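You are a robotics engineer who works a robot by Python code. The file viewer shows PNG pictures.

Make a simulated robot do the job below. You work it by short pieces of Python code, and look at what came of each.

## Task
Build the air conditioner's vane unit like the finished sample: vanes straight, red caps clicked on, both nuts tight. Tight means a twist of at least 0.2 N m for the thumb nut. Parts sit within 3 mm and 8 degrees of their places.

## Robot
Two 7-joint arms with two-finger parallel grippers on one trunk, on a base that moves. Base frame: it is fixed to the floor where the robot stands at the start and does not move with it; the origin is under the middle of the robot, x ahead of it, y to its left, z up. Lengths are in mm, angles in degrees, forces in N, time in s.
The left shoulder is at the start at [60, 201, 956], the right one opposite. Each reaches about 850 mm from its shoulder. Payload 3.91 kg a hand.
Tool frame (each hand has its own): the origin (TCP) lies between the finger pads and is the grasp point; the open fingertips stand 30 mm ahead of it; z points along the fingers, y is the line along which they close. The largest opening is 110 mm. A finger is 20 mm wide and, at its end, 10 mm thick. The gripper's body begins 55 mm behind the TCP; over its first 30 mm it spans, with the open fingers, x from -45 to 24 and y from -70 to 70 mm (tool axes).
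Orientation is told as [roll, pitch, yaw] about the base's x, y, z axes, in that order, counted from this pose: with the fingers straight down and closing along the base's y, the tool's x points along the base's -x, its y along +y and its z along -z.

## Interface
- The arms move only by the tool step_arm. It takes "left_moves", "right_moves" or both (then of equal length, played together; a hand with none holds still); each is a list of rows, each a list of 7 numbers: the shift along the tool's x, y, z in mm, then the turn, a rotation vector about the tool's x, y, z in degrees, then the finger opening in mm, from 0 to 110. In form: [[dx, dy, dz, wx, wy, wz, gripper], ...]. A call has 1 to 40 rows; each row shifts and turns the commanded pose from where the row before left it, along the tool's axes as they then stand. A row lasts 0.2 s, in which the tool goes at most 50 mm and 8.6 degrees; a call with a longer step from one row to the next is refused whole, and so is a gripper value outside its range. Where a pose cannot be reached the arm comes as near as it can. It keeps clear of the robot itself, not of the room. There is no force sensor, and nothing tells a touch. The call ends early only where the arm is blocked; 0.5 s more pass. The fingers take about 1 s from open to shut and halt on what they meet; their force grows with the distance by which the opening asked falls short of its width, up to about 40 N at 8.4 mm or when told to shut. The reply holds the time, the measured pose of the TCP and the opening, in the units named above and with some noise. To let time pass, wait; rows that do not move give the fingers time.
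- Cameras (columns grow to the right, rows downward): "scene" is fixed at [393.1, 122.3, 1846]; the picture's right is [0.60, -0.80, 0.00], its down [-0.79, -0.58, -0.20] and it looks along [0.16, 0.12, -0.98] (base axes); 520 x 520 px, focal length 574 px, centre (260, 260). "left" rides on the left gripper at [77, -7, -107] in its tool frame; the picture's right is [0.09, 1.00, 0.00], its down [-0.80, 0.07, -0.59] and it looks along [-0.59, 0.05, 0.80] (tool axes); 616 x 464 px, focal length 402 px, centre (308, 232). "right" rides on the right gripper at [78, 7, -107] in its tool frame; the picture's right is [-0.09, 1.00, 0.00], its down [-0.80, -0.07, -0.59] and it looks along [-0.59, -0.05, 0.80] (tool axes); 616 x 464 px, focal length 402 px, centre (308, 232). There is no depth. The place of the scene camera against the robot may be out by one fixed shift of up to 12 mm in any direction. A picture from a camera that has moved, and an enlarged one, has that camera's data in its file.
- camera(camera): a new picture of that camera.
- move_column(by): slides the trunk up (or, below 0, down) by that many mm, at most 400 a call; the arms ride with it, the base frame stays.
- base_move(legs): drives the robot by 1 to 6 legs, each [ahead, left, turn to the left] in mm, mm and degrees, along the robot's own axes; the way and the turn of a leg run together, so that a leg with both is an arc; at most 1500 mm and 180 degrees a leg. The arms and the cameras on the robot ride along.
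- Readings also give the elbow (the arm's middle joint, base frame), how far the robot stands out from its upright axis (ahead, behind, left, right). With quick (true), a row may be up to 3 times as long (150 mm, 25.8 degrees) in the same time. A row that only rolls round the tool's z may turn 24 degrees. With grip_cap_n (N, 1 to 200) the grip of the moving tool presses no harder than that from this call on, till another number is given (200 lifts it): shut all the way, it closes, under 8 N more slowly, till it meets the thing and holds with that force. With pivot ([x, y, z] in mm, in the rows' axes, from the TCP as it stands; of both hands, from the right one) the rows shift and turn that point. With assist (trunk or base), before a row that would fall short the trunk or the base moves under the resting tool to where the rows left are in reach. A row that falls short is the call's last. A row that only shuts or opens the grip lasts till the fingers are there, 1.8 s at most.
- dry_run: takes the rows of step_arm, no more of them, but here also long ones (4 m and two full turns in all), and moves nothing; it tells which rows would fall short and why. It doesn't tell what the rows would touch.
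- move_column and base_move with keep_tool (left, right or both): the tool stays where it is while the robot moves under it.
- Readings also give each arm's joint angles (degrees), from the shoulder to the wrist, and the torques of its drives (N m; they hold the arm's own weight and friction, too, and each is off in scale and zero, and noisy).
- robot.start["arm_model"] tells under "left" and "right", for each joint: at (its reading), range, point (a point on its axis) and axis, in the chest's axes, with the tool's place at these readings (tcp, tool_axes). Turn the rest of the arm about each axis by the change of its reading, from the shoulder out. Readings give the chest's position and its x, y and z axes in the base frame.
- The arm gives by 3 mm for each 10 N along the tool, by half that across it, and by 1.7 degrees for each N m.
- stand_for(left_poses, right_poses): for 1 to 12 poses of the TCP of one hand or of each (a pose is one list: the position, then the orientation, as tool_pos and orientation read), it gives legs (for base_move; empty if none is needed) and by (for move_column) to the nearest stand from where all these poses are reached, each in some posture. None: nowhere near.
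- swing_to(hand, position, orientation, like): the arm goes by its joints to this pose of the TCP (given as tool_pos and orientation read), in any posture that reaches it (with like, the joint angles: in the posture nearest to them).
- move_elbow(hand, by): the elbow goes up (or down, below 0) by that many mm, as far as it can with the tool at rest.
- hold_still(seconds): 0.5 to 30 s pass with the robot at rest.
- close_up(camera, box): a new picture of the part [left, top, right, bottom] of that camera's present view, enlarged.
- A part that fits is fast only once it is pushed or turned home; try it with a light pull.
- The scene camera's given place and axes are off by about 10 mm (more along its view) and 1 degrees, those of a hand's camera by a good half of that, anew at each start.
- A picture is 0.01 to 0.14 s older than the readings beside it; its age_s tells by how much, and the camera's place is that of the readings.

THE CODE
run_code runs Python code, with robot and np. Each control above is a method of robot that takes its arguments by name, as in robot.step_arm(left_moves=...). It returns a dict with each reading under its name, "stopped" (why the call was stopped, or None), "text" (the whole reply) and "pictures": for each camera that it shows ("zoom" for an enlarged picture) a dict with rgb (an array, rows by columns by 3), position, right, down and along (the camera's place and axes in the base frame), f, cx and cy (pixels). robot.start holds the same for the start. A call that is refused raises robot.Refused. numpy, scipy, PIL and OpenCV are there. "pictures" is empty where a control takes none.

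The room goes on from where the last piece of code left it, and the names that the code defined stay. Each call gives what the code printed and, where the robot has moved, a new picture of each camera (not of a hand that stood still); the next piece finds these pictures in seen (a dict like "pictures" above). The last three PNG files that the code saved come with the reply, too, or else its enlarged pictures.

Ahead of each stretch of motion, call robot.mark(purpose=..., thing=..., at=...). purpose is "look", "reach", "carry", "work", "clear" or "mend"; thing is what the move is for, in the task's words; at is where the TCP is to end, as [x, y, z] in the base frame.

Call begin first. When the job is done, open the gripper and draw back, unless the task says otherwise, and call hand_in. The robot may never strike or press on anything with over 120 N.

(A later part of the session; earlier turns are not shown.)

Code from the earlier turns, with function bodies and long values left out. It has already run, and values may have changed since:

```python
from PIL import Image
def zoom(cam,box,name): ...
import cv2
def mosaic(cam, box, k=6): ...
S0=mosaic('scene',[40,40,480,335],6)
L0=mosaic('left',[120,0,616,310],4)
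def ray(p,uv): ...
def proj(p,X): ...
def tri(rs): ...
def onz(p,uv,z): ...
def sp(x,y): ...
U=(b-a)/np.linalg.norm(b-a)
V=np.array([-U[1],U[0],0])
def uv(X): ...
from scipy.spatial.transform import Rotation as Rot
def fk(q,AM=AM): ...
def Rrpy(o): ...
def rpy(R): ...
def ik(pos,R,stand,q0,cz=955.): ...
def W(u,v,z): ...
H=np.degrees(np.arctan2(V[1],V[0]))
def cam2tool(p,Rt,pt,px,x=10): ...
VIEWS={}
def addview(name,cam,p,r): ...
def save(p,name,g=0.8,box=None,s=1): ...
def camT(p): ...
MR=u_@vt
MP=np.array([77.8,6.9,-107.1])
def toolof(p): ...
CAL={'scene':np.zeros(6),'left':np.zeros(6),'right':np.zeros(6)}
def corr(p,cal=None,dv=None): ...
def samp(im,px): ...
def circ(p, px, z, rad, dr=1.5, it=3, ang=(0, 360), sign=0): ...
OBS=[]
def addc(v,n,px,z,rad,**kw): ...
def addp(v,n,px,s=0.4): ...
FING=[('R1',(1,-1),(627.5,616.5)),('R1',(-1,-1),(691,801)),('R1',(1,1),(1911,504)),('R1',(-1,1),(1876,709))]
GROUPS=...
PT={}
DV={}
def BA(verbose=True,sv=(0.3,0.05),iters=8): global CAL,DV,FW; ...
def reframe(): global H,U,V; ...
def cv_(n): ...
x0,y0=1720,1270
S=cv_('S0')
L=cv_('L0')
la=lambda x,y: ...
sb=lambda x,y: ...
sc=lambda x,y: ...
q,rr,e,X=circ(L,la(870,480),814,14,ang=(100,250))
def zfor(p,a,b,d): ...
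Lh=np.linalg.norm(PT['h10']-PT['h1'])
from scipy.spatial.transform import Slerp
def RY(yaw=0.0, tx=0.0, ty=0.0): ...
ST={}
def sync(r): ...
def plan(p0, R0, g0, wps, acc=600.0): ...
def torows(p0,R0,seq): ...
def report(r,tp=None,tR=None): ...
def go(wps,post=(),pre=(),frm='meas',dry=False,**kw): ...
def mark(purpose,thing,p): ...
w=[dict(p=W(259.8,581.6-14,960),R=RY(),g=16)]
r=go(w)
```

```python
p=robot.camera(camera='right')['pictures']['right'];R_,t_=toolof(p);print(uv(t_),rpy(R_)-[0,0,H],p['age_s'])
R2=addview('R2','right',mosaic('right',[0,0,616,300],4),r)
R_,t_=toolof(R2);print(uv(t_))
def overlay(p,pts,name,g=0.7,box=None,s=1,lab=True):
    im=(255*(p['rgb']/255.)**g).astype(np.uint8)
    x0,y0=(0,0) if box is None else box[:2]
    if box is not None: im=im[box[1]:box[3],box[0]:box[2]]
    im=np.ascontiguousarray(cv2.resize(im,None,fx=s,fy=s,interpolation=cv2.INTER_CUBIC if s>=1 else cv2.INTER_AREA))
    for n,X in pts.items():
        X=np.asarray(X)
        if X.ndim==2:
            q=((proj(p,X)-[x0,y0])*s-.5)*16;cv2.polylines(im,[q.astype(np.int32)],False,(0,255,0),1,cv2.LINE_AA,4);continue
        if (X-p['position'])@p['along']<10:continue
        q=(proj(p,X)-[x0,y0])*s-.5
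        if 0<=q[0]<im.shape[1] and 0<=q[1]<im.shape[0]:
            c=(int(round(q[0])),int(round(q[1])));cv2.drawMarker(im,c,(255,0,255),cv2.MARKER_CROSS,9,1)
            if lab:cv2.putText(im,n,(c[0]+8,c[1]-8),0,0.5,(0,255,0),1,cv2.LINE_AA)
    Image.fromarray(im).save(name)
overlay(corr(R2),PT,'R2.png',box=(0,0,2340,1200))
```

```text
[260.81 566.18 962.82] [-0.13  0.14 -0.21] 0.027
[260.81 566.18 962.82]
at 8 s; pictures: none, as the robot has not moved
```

View /workdir/runs/start0/R2.png

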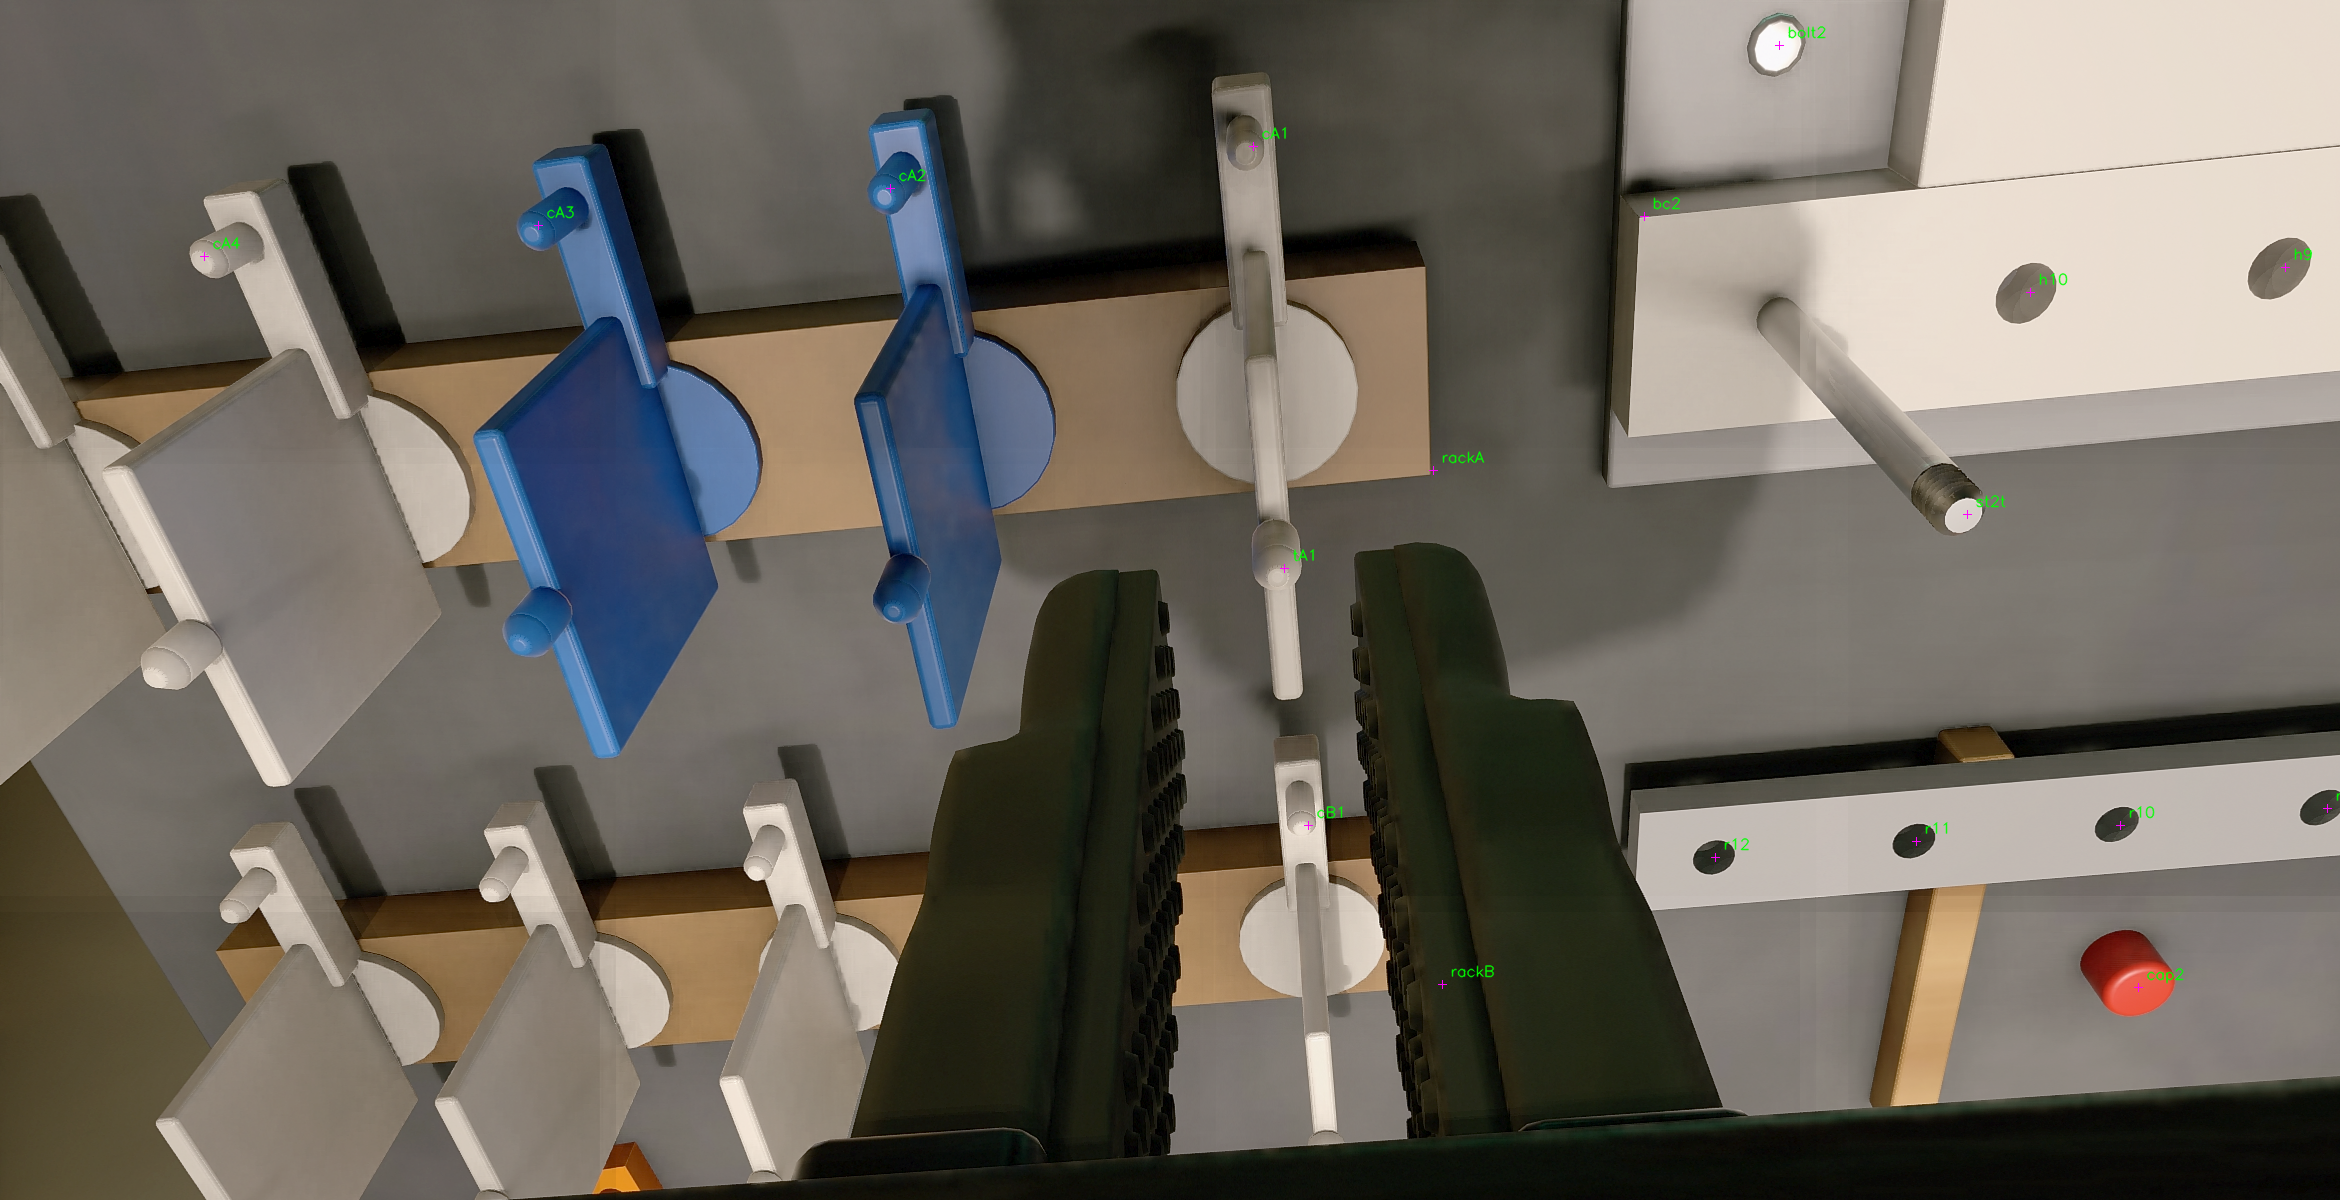

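```python
save(S0,'a.png',0.8,box=(1720,920,2560,1260),s=2.5)
save(S0,'b.png',0.8,box=(1720,1270,2560,1610),s=2.5)
```

```text
at 8 s; pictures: none, as the robot has not moved
```

View /workdir/runs/start0/a.png

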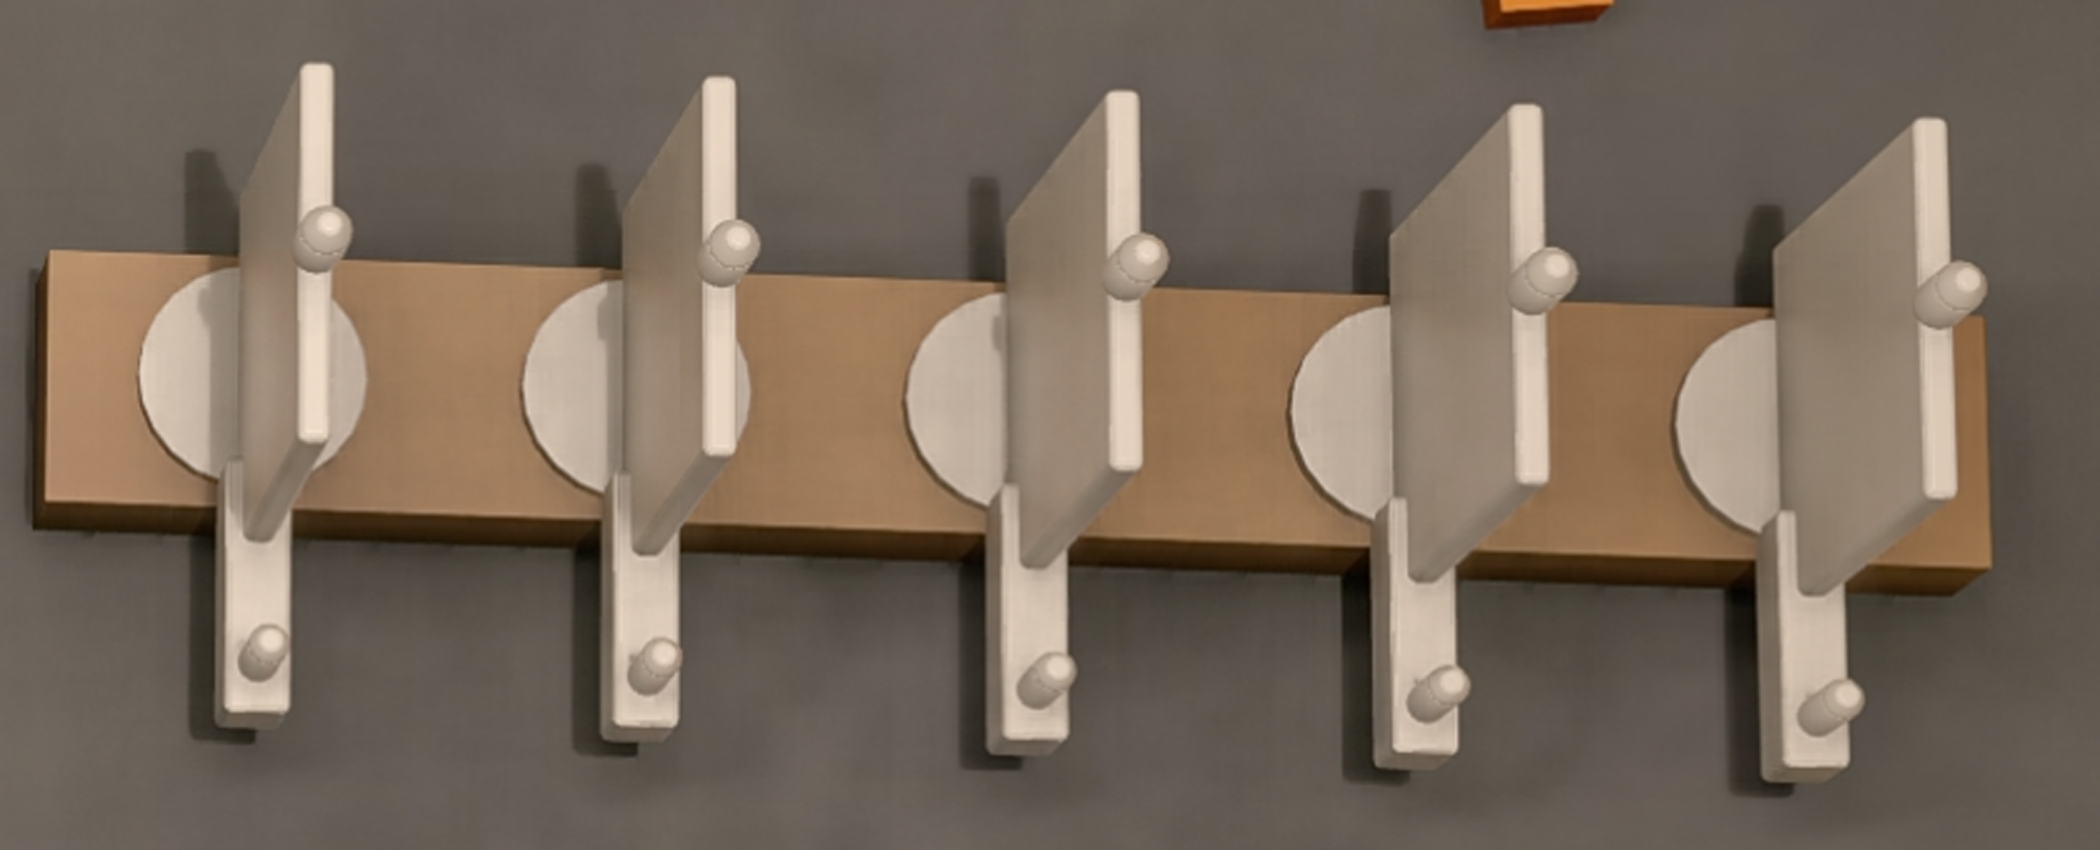

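View /workdir/runs/start0/b.png

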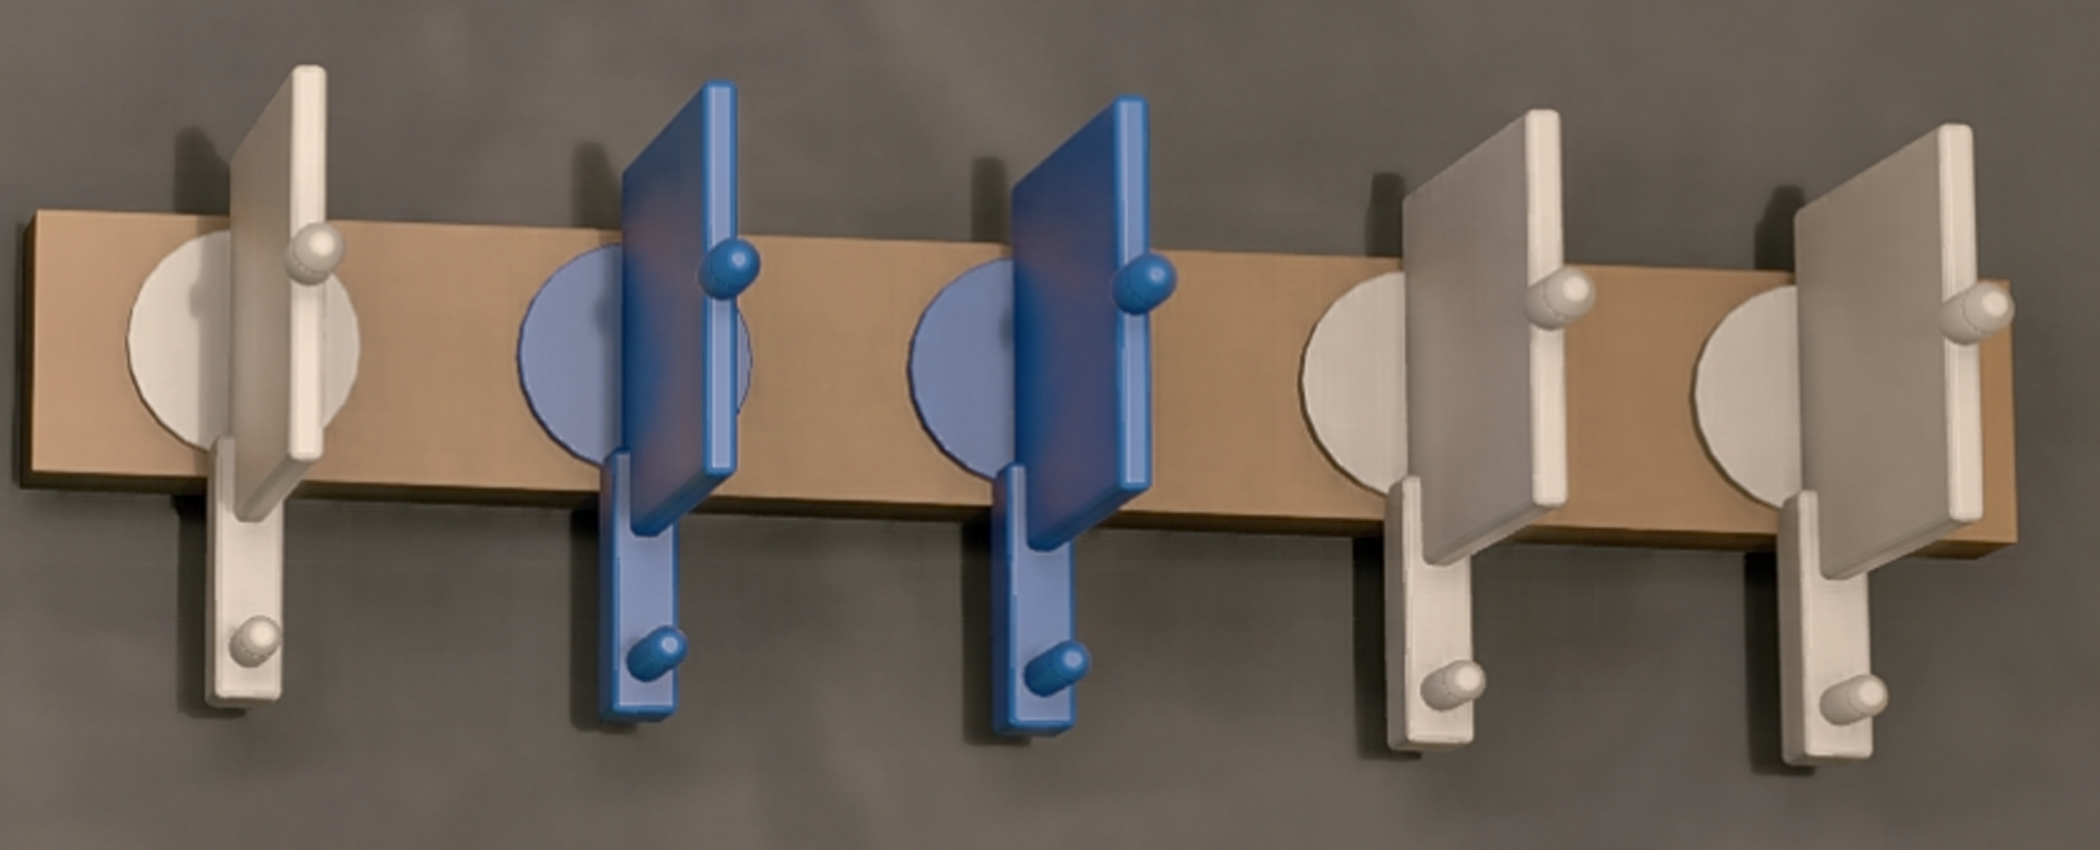

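```python
OBS[:]=[o for o in OBS if not (o[1][:2] in('cA','cB','tA','bc'))]
sa=lambda x,y:np.array([1720+x/2.5,920+y/2.5])-.3; sb2=lambda x,y:np.array([1720+x/2.5,1270+y/2.5])-.3
for i,q in enumerate([(328,224),(736,237),(1145,251),(1555,265),(1966,279)]):addp('S0','tB%d'%(i+1),sa(*q),0.2)
for i,q in enumerate([(269,639),(663,653),(1057,666),(1452,680),(1847,694)]):addp('S0','cB%d'%(i+1),sa(*q),0.2)
for i,q in enumerate([(320,243),(738,259),(1156,275),(1574,290),(1993,305)]):addp('S0','tA%d'%(i+1),sb2(*q),0.2)
for i,q in enumerate([(261,634),(669,644),(1073,660),(1467,679),(1870,694)]):addp('S0','cA%d'%(i+1),sb2(*q),0.2)
for n,q in dict(tA1=(1277,577),tA2=(895,610),tA3=(522,645),tA4=(157,679),cA1=(1245,153),cA2=(884,196),cA3=(532,234),cA4=(204,265),cB1=(1302,828),cB3=(756,872),cB4=(492,895),cB5=(231,915),st2t=(1963,515),rackA=(1431,474),bolt2=(1777,46),cap2=(2138,990)).items():addp('R2',n,q)
addp('L0','tA1',la(806,945)-.5);addp('L0','cA1',la(622,315)-.5);addp('L0','cA2',la(196,549)-.5);addp('L0','cB1',la(1220,1055)-.5)
def autoc(v,names,rad,**kw):
    for n in names: addc(v,n,proj(corr(VIEWS[v]),PT[n]),PT[n][2],rad,**kw)
autoc('R2',['h9','h10'],4.25,sign=1);autoc('R2',['r10','r11','r12'],3.75,sign=1)
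FING+=[('R2',(1,-1),(1158,570)),('R2',(1,1),(1354,551))]
for n in ('bc1','bc2'):PT.pop(n,None)
GROUPS['cw']=lambda n:n[:2] in('cA','cB') and n not in('cA2','cA3')
BA(sv=(0.2,0.03));reframe()
for n in sorted(PT): print(n,uv(PT[n]))
```

```text
R2 h9 [-6.2   1.12] 4.27 0.0
R2 h10 [-4.69  1.46] 4.28 0.0
R2 r10 [-3.71 -0.59] 3.77 0.0
R2 r11 [-2.75 -0.08] 3.76 0.0
R2 r12 [-1.94  0.33] 3.77 0.01
scene [-2.68 -8.33  5.46 -0.35 -0.4  -0.56] +- [2.44 3.34 1.33 0.2  0.13 0.07]
left [-0.51  1.42 -5.2  -0.09  0.3  -0.29] +- [0.79 1.09 0.68 0.14 0.11 0.09]
right [-3.    4.49 13.26 -0.24  0.03  0.14] +- [0.22 0.47 0.49 0.14 0.08 0.05]
finger [ 9.69 30.02] [-0.32 -0.68  0.06  0.57  0.1   0.24  0.4  -0.35  2.64 -0.54 -2.81  0.84]
L0 rms 0.33 [ 0. -0.  0.  0. -0.  0.] []
R1 rms 0.23 [ 0.01  0.01  0.01  0.   -0.01  0.01] []
R2 rms 0.32 [-0.01 -0.01 -0.01  0.    0.   -0.01] []
S0 rms 0.31 None []
H 35.009575280991655
bolt1 [-224.72  542.04  803.08]
bolt2 [184.81 542.01 803.08]
cA1 [261.23 542.98 832.52]
cA2 [308.54 542.85 836.67]
cA3 [356.12 542.97 836.15]
cA4 [403.46 543.16 832.52]
cA5 [450.71 542.87 832.52]
cB1 [261.26 648.56 832.52]
cB2 [308.62 648.65 832.52]
cB3 [355.98 648.66 832.52]
cB4 [403.33 648.85 832.52]
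cB5 [450.79 648.7  832.52]
cap1 [-124.79  746.69  806.73]
cap2 [ 95.22 720.44 806.74]
h1 [-188.56  576.05  816.05]
h10 [148.75 576.05 816.06]
h2 [-152.45  576.07  816.05]
h3 [-116.35  576.06  816.05]
h4 [-80.23 576.05 816.05]
h5 [-44.1  576.04 816.05]
h6 [  4.09 576.05 816.05]
h7 [ 40.24 576.05 816.05]
h8 [ 76.41 576.07 816.05]
h9 [112.61 576.07 816.05]
la1 [-29.58 797.24 803.69]
la2 [  6.64 799.54 803.69]
la3 [ 42.63 802.13 803.69]
la4 [ 78.71 804.39 803.69]
la5 [114.82 806.99 803.69]
nut1 [-174.62  773.65  808.5 ]
nut2 [287.98 876.74 808.5 ]
pc1 [-246.1   528.78  799.17]
pc2 [205.85 528.81 799.17]
r1 [-223.22  671.67  815.93]
r10 [114.02 672.84 815.93]
r11 [150.18 672.95 815.93]
r12 [186.34 673.08 815.93]
r2 [-187.13  671.78  815.93]
r3 [-151.02  671.9   815.93]
r4 [-114.9   672.01  815.93]
r5 [-78.8  672.13 815.93]
r6 [-42.67 672.26 815.93]
r7 [  5.53 672.42 815.93]
r8 [ 41.69 672.52 815.93]
r9 [ 77.84 672.69 815.93]
rackA [236.11 596.92 811.28]
rackB [236.48 702.27 811.28]
st1t [-224.55  576.05  891.48]
st2t [184.69 576.09 891.48]
tA1 [261.12 581.25 880.04]
tA2 [308.26 581.11 880.04]
tA3 [355.59 581.22 880.04]
tA4 [403.1  581.31 880.04]
tA5 [450.33 581.13 880.04]
tB1 [261.06 686.71 880.04]
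tB2 [308.27 686.86 880.04]
tB3 [355.55 686.89 880.04]
tB4 [402.89 686.92 880.04]
tB5 [450.3  686.96 880.04]
tabFL [-280.56  491.46  794.41]
at 8 s; pictures: none, as the robot has not moved
```

```python
VANE={}
for row,vv in (('A',581.2),('B',686.85)):
    for i in range(5): VANE[row+str(i+1)]=W(261.1+47.3*i,vv,811.3)
OFF=15.;GH=65.5   # TCP: 15 mm to the near side of the axis, 65.5 above the vane's seat
def vg(seat): return seat-V*OFF+[0,0,GH]
g=vg(VANE['A1'])
r=go([dict(p=g+[0,0,45],R=RY(),b=15),dict(p=g,v=120)])
print(r['right_joint angles'],r['chest position'])
```

```text
t=9.0 uvz=[262.8  566.99 873.34] rpy=[-0.05 -0.17  0.04] gap=15.7 err=[ 1.7   0.79 -3.46] [ 0.17 -0.05  0.04] | read-cam [-1.77  0.86  1.06] 
[-4.7, -19.3, -53.5, 124.1, -34.8, 56.2, 12.0] [130.8, 29.6, 955.8]
at 9 s; pictures: scene, right
```

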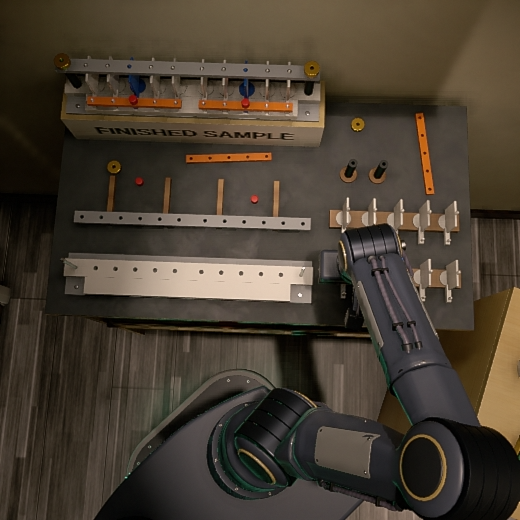

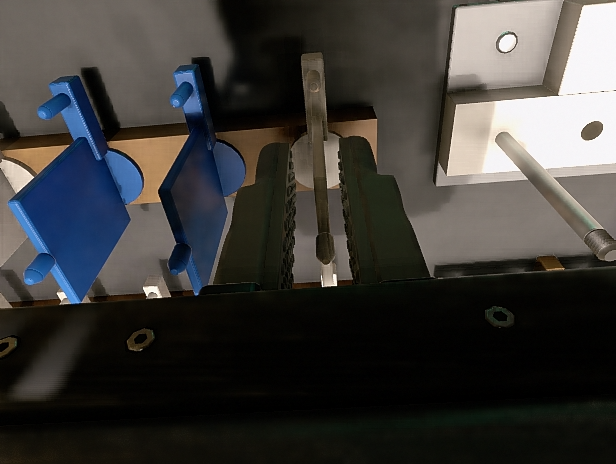

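```python
R3=addview('R3','right',mosaic('right',[0,0,616,300],4),r)
overlay(corr(R3),PT,'R3.png',box=(0,100,2464,1200),s=0.94)
print(uv(toolof(R3)[1]),uv(r['right_tool_pos']),r['right_orientation'],r['pictures']['right']['age_s'])
```

```text
Traceback (most recent call last):
  File "code20", line 4, in <module>
    print(uv(toolof(R3)[1]),uv(r['right_tool_pos']),r['right_orientation'],r['pictures']['right']['age_s'])
                                                                           ~~~~~~~~~~~~~^^^^^^^^^
KeyError: 'right'
at 9 s; pictures: none, as the robot has not moved
```

View /workdir/runs/start0/R3.png

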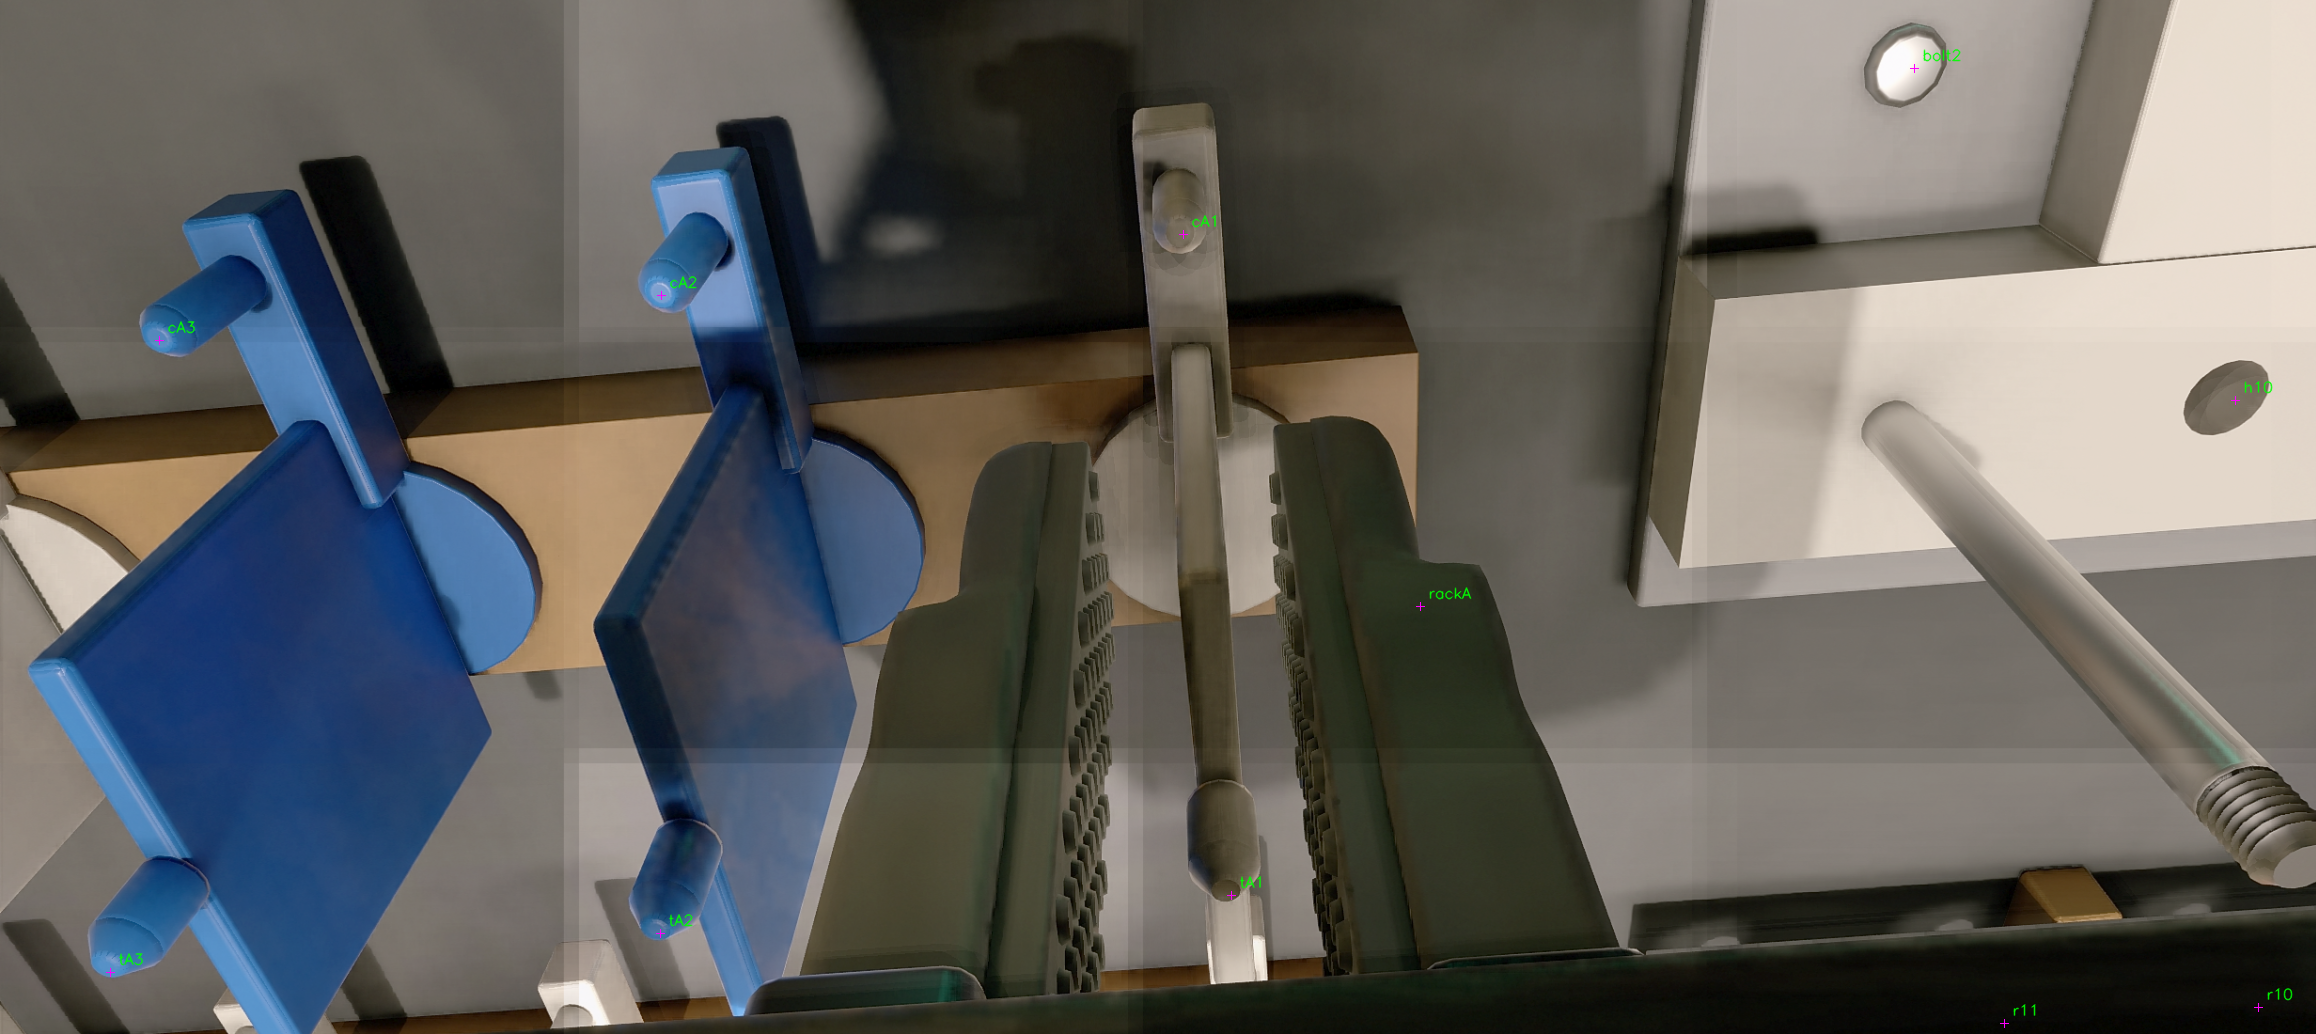

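```python
o3=lambda x,y:np.array([x/0.94,100+y/0.94])
for n,q in dict(tA1=(1226,889),tA2=(657,929),tA3=(106,966),cA1=(1178,229),cA2=(657,294),cA3=(154,336),bolt2=(1908,68),st2t=(2303,861)).items():addp('R3',n,o3(*q),0.4)
autoc('R3',['h10'],4.25,sign=1)
BA(sv=(0.2,0.03));reframe()
for n in ['h1','h10','tA1','tA5','tB1','tB5','st1t','st2t','rackA','cA1']: print(n,uv(PT[n]))
print(uv(ST['p']))
```

```text
R3 h10 [-10.31  -2.07] 4.26 0.0
scene [-3.58 -8.27  4.3  -0.34 -0.35 -0.56] +- [2.37 3.07 1.13 0.18 0.13 0.07]
left [-0.42  0.95 -5.2  -0.12  0.29 -0.29] +- [0.77 1.02 0.67 0.13 0.1  0.09]
right [-3.1   4.51 13.32 -0.23  0.07  0.15] +- [0.2  0.42 0.49 0.11 0.07 0.05]
finger [ 9.68 30.03] [-0.42 -0.68 -0.06  0.54  0.17  0.2   0.46 -0.45  2.67 -0.56 -2.76  0.8 ]
L0 rms 0.42 [ 0. -0.  0.  0. -0.  0.] []
R1 rms 0.25 [-0.04  0.05 -0.02  0.01  0.    0.01] []
R2 rms 0.57 [ 0.09 -0.2  -0.22 -0.02 -0.01 -0.03] []
R3 rms 0.5 [-0.05  0.15  0.23  0.02  0.01  0.02] []
S0 rms 0.31 None []
H 35.01189954050714
h1 [-189.    576.24  815.29]
h10 [148.87 576.24 815.28]
tA1 [261.35 581.33 879.43]
tA5 [451.03 581.24 879.44]
tB1 [261.36 687.05 879.44]
tB5 [451.03 687.3  879.44]
st1t [-225.39  576.61  890.13]
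st2t [184.67 576.41 890.13]
rackA [236.39 597.1  810.49]
cA1 [261.5  542.95 831.69]
[262.83 566.98 873.34]
at 9 s; pictures: none, as the robot has not moved
```

```python
for row in 'AB':
    for i in range(5):
        n=row+str(i+1);VANE[n]=np.r_[PT['t'+n][:2],810.7]
tgt=W(uv(VANE['A1'])[0],uv(VANE['A1'])[1]-OFF,874.5)
r=go([dict(p=tgt,R=RY(),g=10)],post=[10])
print(r['right_joint angles'],r['chest position'])
```

```text
t=9.5 uvz=[259.26 567.41 876.58] rpy=[ 0.05 -0.21  0.1 ] gap=9.4 err=[-2.09  1.07  2.08] [0.21 0.05 0.1 ] | read-cam [-0.47 -1.2   0.32] 
[-4.6, -19.5, -52.7, 124.2, -34.8, 56.6, 12.5] [130.8, 29.6, 955.8]
at 10 s; pictures: scene, right
```

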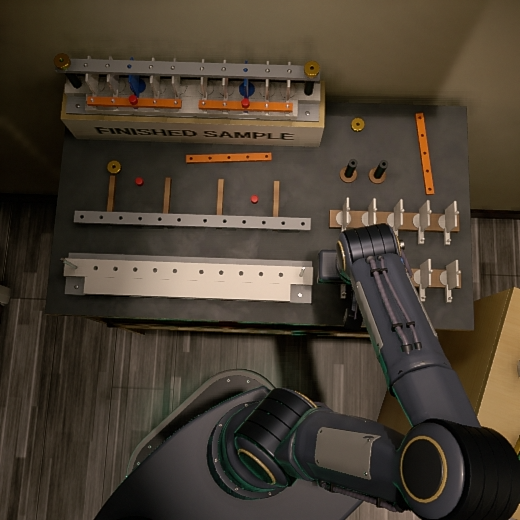

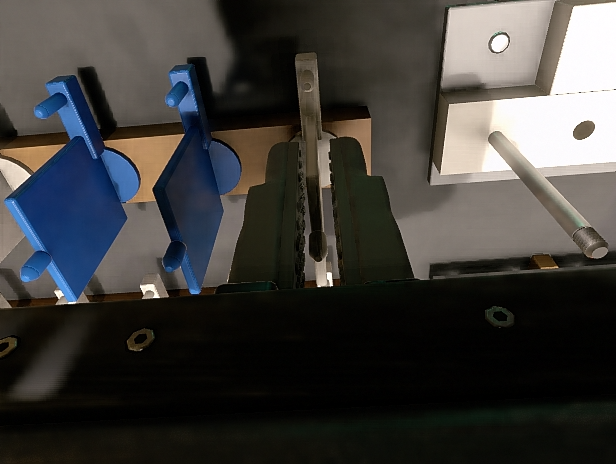

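```python
for i in range(2):
    r=robot.hold_still(seconds=0.5);report(r);print(r['right_joint angles'],r['chest position'])
```

```text
t=10.0 uvz=[259.47 567.33 876.45] rpy=[ 0.07 -0.19  0.08] gap=9.4 | read-cam [-0.43 -1.19  0.35] 
[-4.6, -19.5, -52.7, 124.2, -34.8, 56.6, 12.5] [130.8, 29.6, 955.8]
t=10.5 uvz=[259.47 567.33 876.45] rpy=[ 0.07 -0.19  0.08] gap=9.4 | read-cam [-0.43 -1.19  0.35] 
[-4.6, -19.5, -52.7, 124.1, -34.8, 56.6, 12.5] [130.8, 29.6, 955.8]
at 11 s; pictures: scene
```

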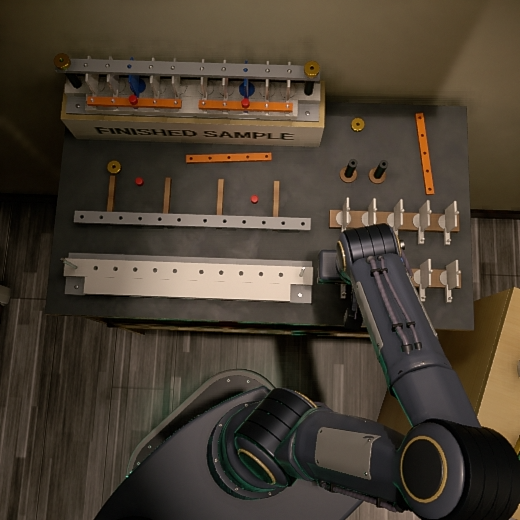

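```python
LOG=[]
# persistent commanded pose: sum of all rows since the base move
e1=np.array([1.01,-1.42,2.82]);e2=np.array([1.7,0.79,-3.46])
ST['cc']=tgt-W(*(e1+e2))
ST['cR']=Rot.from_rotvec(np.radians(-W(*(np.array([-0.15,-0.13,-0.21])+[0.17,-0.05,0.04])))).as_matrix()@RY()
print('cc',uv(ST['cc']),'meas-cc',uv(ST['p']-ST['cc']))
def go(wps,post=(),pre=(),dry=False,bias=None,**kw):
    # waypoints are commanded poses (plus bias); rows continue from the last commanded pose
    p0,R0=ST['cc'],ST['cR'];g0=pre[-1] if len(pre) else ST['g']
    if bias is not None: wps=[dict(w,p=np.array(w['p'])+bias) if 'p' in w else w for w in wps]
    seq=[(p0,R0,g) for g in pre]+(plan(p0,R0,g0,wps) if wps else [])
    last=seq[-1] if seq else (p0,R0)
    seq=seq+[(last[0],last[1],g) for g in post]
    rows=torows(p0,R0,seq)
    if dry: print(len(rows),robot.dry_run(right_moves=rows)['text']);return
    t0=ST['r']['time']
    r=robot.step_arm(right_moves=rows,**kw)
    ST.update(cc=seq[-1][0],cR=seq[-1][1],g=seq[-1][2]);t,R=sync(r)
    e=uv(t-ST['cc']);er=uv(np.degrees(Rot.from_matrix(R@ST['cR'].T).as_rotvec()))
    LOG.append(dict(cc=ST['cc'],cR=ST['cR'],p=t,R=R,q=np.array(r['right_joint angles']),tq=np.array(r['right_joint torques']),seq=seq,time=r['time']))
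    print('t=%.1f (%d rows, %.1fs) at %s rpy=%s gap=%.1f | meas-cmd %s %s'%(r['time'],len(rows),r['time']-t0,uv(t),rpy(R)-[0,0,H],r['right_finger_gap'],e,er))
    print('    q',r['right_joint angles'],'tq',r['right_joint torques'],'chest z',r['chest position'][2])
    if r['stopped']: print(r['text']);raise RuntimeError('stopped')
    return r
r=go([dict(p=ST['cc']+U*1.2)])
```

```text
cc [258.64 566.96 875.14] meas-cc [0.83 0.37 1.31]
t=11.0 (1 rows, 0.5s) at [260.16 565.47 876.4 ] rpy=[-0.12 -0.21  0.04] gap=9.4 | meas-cmd [ 0.32 -1.49  1.26] [ 0.23 -0.3  -0.13]
    q [-4.6, -19.5, -53.0, 124.2, -34.8, 56.5, 12.3] tq [0.86, 1.1, 2.34, -3.14, -0.08, -0.05, -0.01] chest z 955.8
at 11 s; pictures: scene
```

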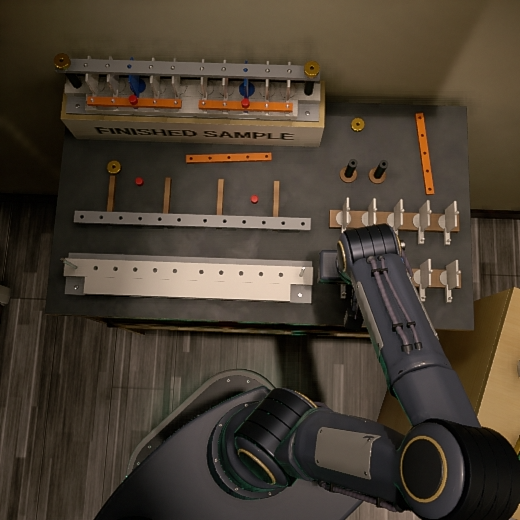

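```python
def patch(p,X,half=6,res=0.1):
    a=np.arange(-half,half+1e-6,res);P=X+a[None,:,None]*U-a[:,None,None]*V
    px=proj(p,P);x0,y0=np.floor(px.reshape(-1,2).min(0)-4).astype(int).clip(0);x1,y1=np.ceil(px.reshape(-1,2).max(0)+4).astype(int)
    return samp(p['rgb'][y0:y1,x0:x1].astype(np.float32),px-[x0,y0])
def shift(pa,pb,X,half=4,srch=4,res=0.1):
    A=patch(pa,X,half,res);B=patch(pb,X,half+srch,res)
    m=cv2.matchTemplate(B,A,cv2.TM_CCOEFF_NORMED);j,i=np.unravel_index(m.argmax(),m.shape)
    return np.array([i*res-srch,-(j*res-srch)]),m.max()
R4=addview('R4','right',mosaic('right',[0,0,616,300],4),ST['r'])
for n in ['h10','bolt2','cA1','cA2','cA3','tA2','tA3']: print(n,shift(corr(R3),corr(R4),PT[n],half=5 if n[0] in 'hb' else 3))
print(uv(toolof(R3)[1]),uv(toolof(R4)[1]),uv(ST['r']['right_tool_pos']))
```

```text
h10 (array([-2.7, -0.1]), np.float32(0.9900933))
bolt2 (array([-2.2, -0.5]), np.float32(0.991265))
cA1 (array([-1.4, -0.3]), np.float32(0.8688902))
cA2 (array([-0.8, -0.3]), np.float32(0.9847941))
cA3 (array([ 0. , -0.3]), np.float32(0.9869145))
tA2 (array([-0.4,  0.8]), np.float32(0.9710612))
tA3 (array([0.7, 0.9]), np.float32(0.99456537))
[262.83 566.98 873.34] [260.16 565.47 876.4 ] [260.92 565.42 876.2 ]
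at 11 s; pictures: 138_zoom.png, 139_zoom.png, 140_zoom.png
```

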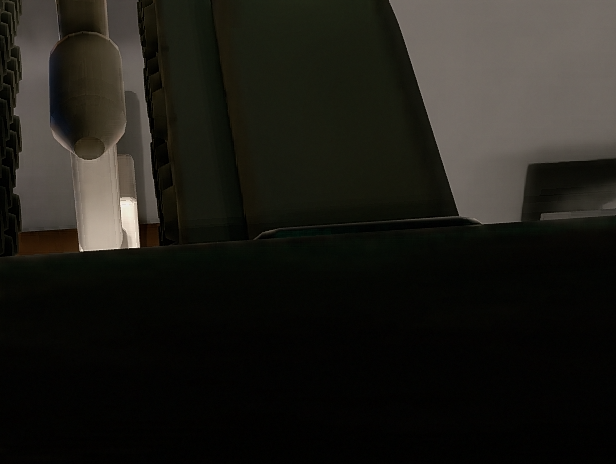

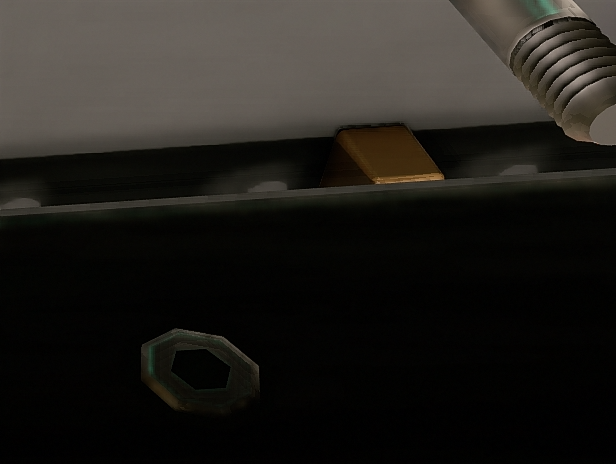

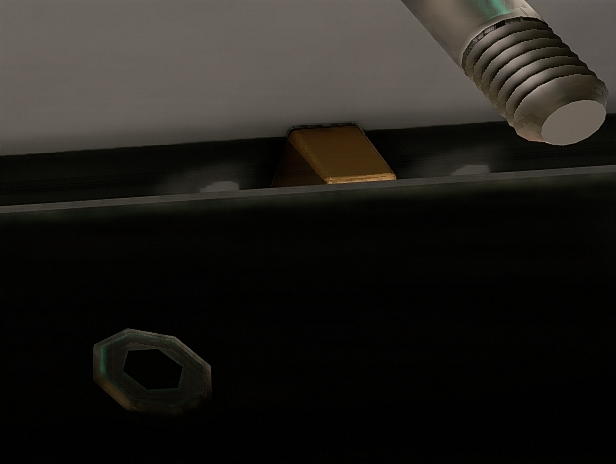

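```python
def transfer(va,vb,names):
    pa,pb=corr(VIEWS[va]),corr(VIEWS[vb])
    for o in [o for o in OBS if o[0]==va and o[1] in names]:
        X=onz(pa,o[2],PT[o[1]][2]);s,c=shift(pa,pb,X,half=5 if o[1][0] in 'hb' else 2.5,srch=4,res=0.05)
        if c>0.85: OBS.append((vb,o[1],proj(pb,X+U*s[0]+V*s[1]),o[3]))
transfer('R3','R4',['bolt2','cA1','cA2','cA3','tA1','tA2','tA3'])
X=PT['h10']+U*-2.7;addc('R4','h10',proj(corr(R4),X),X[2],4.25,sign=1)
# fuse the two noisy pose sources of each right-hand view
def fuse(p):
    if p.get('fused'):return p
    Rt,t=toolof(p);R2_=Rrpy(p['to']);Rm=Rot.from_matrix(np.array([Rt,R2_])).mean().as_matrix();tm=(t+p['tp'])/2
    Rc=Rm@MR;p.update(position=tm+Rm@MP,right=Rc[:,0],down=Rc[:,1],along=Rc[:,2],fused=True);return p
for v in ('R1','R2','R3','R4'):fuse(VIEWS[v])
def truetool(p):  # p: corrected view
    c=CAL['right'];Rc,pc=camT(p);Rc0=Rc@Rot.from_rotvec(np.radians(c[3:])).as_matrix().T;pc0=pc-Rc0@c[:3]
    Rt=Rc0@MR.T;return Rt,pc0-Rt@MP
BA(sv=(0.65,0.09));reframe()
T1=Rot.from_euler('z',34.871273,degrees=True).apply([567.6,-259.8,960])
cmd={'R2':T1,'R3':g-W(*e1),'R4':ST['cc']}
for v in cmd:
    R_,t_=truetool(cv_(v));print(v,uv(t_),rpy(R_)-[0,0,H],'true-cmd',uv(t_-cmd[v]))
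print(rpy(ST['cR'])-[0,0,H])
for n in ['h1','h10','tA1','tA5','tB1','tB5','st1t','st2t','rackA','cA1']: print(n,uv(PT[n]))
save(R4,'x.png',s=0.25)
```

```text
R4 h10 [-3.51 -1.4 ] 4.33 0.01
scene [-2.82 -6.14  6.85 -0.26 -0.41 -0.49] +- [3.17 3.8  2.09 0.22 0.17 0.1 ]
left [-0.28  0.92 -5.37 -0.1   0.27 -0.23] +- [1.12 1.3  1.06 0.17 0.15 0.14]
right [-3.27  4.46 13.26 -0.25  0.12  0.21] +- [0.3  0.51 0.49 0.16 0.11 0.08]
finger [ 9.69 30.02] [-0.38 -0.46  0.03  0.81  0.01  0.04  0.31 -0.58  2.72 -0.51 -2.73  0.8 ]
L0 rms 0.41 [ 0.   -0.    0.02  0.   -0.    0.01] []
R1 rms 0.23 [ 0.01 -0.13  0.    0.02 -0.03 -0.03] []
R2 rms 0.55 [-0.26  0.05  0.32  0.01 -0.01 -0.05] []
R3 rms 0.3 [-0.19  0.03  0.53 -0.01  0.03  0.03] []
R4 rms 0.3 [ 0.43  0.02 -0.87  0.03  0.03  0.03] []
S0 rms 0.3 None []
H 34.95905398086469
R2 [261.18 564.98 962.88] [-0.16  0.16 -0.38] true-cmd [ 0.51 -2.22  2.88]
R3 [261.27 566.55 874.36] [-0.02 -0.16  0.09] true-cmd [ 1.68 -1.3   0.38]
R4 [260.14 566.04 875.42] [-0.02 -0.15  0.09] true-cmd [ 0.82 -1.16  0.28]
[0.18 0.02 0.22]
h1 [-188.71  575.42  816.81]
h10 [147.89 575.42 816.81]
tA1 [259.98 580.38 880.74]
tA5 [448.73 580.25 880.74]
tB1 [259.98 685.67 880.74]
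tB5 [448.77 685.86 880.74]
st1t [-224.94  575.72  891.37]
st2t [183.66 575.56 891.37]
rackA [235.06 596.17 812.  ]
cA1 [260.12 542.28 832.92]
at 11 s; pictures: x.png
```

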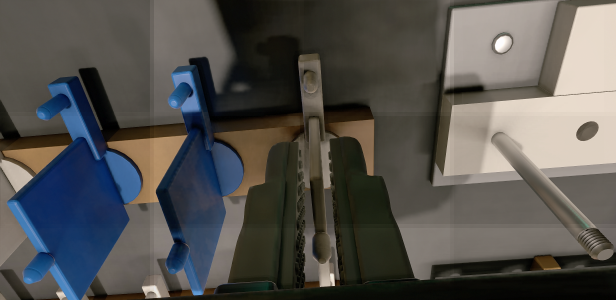

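```python
def view(name=None,k=1,box=(0,0,616,300)):
    p=ST['pic'] if k==1 else mosaic('right',list(box),k)
    p=dict(p);p.update(cam='right',tp=np.array(ST['r']['right_tool_pos'],float),to=np.array(ST['r']['right_orientation'],float),gap=ST['r']['right_finger_gap'],cc=ST['cc'].copy(),cR=ST['cR'].copy())
    fuse(p)
    if name:VIEWS[name]=p
    return p
for row in 'AB':
    for i in range(5):
        n=row+str(i+1);VANE[n]=np.r_[PT['t'+n][:2],PT['rackA'][2]]
Rt,t=truetool(cv_('R4'));HOLD=Rt.T@(VANE['A1']-t);print('seat in tool',HOLD)
r=go([],post=[0]);G1=view()
c0=ST['cc'].copy()
hover=PT['h1']-V*14.35+[0,0,63.4+30]
mark('carry','white vane into hole 1',hover-[0,0,30])
r=go([dict(p=c0+[0,0,20],v=60),dict(p=c0+[0,0,112],b=30),dict(p=np.r_[(c0-U*130)[:2],c0[2]+112],R=RY(),b=60),dict(p=hover+[0,0,25]+U*15,b=25),dict(p=hover,v=120)])
G2=view()
Image.fromarray(np.hstack([G1['rgb'],G2['rgb']])).save('x.png')
```

```text
seat in tool [-14.18   0.15  63.46]
t=11.8 (1 rows, 0.8s) at [260.19 566.71 876.11] rpy=[-0.05 -0.07  0.21] gap=3.2 | meas-cmd [ 0.87 -0.49  0.97] [ 0.09 -0.23 -0.01]
    q [-4.6, -19.5, -52.9, 124.1, -34.8, 56.7, 12.3] tq [0.86, 0.93, 2.44, -3.31, -0.08, 0.02, 0.01] chest z 955.8
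t=15.6 (17 rows, 3.8s) at [-188.63  561.84  911.84] rpy=[-0.08 -0.1   0.1 ] gap=3.0 | meas-cmd [0.08 0.77 1.63] [ 0.1  -0.08  0.1 ]
    q [-18.2, 30.1, -3.4, 91.5, -19.7, 65.1, 68.9] tq [-3.67, -8.63, 1.94, -4.45, -0.06, -0.1, -0.02] chest z 955.7
at 16 s; pictures: scene, right, x.png
```

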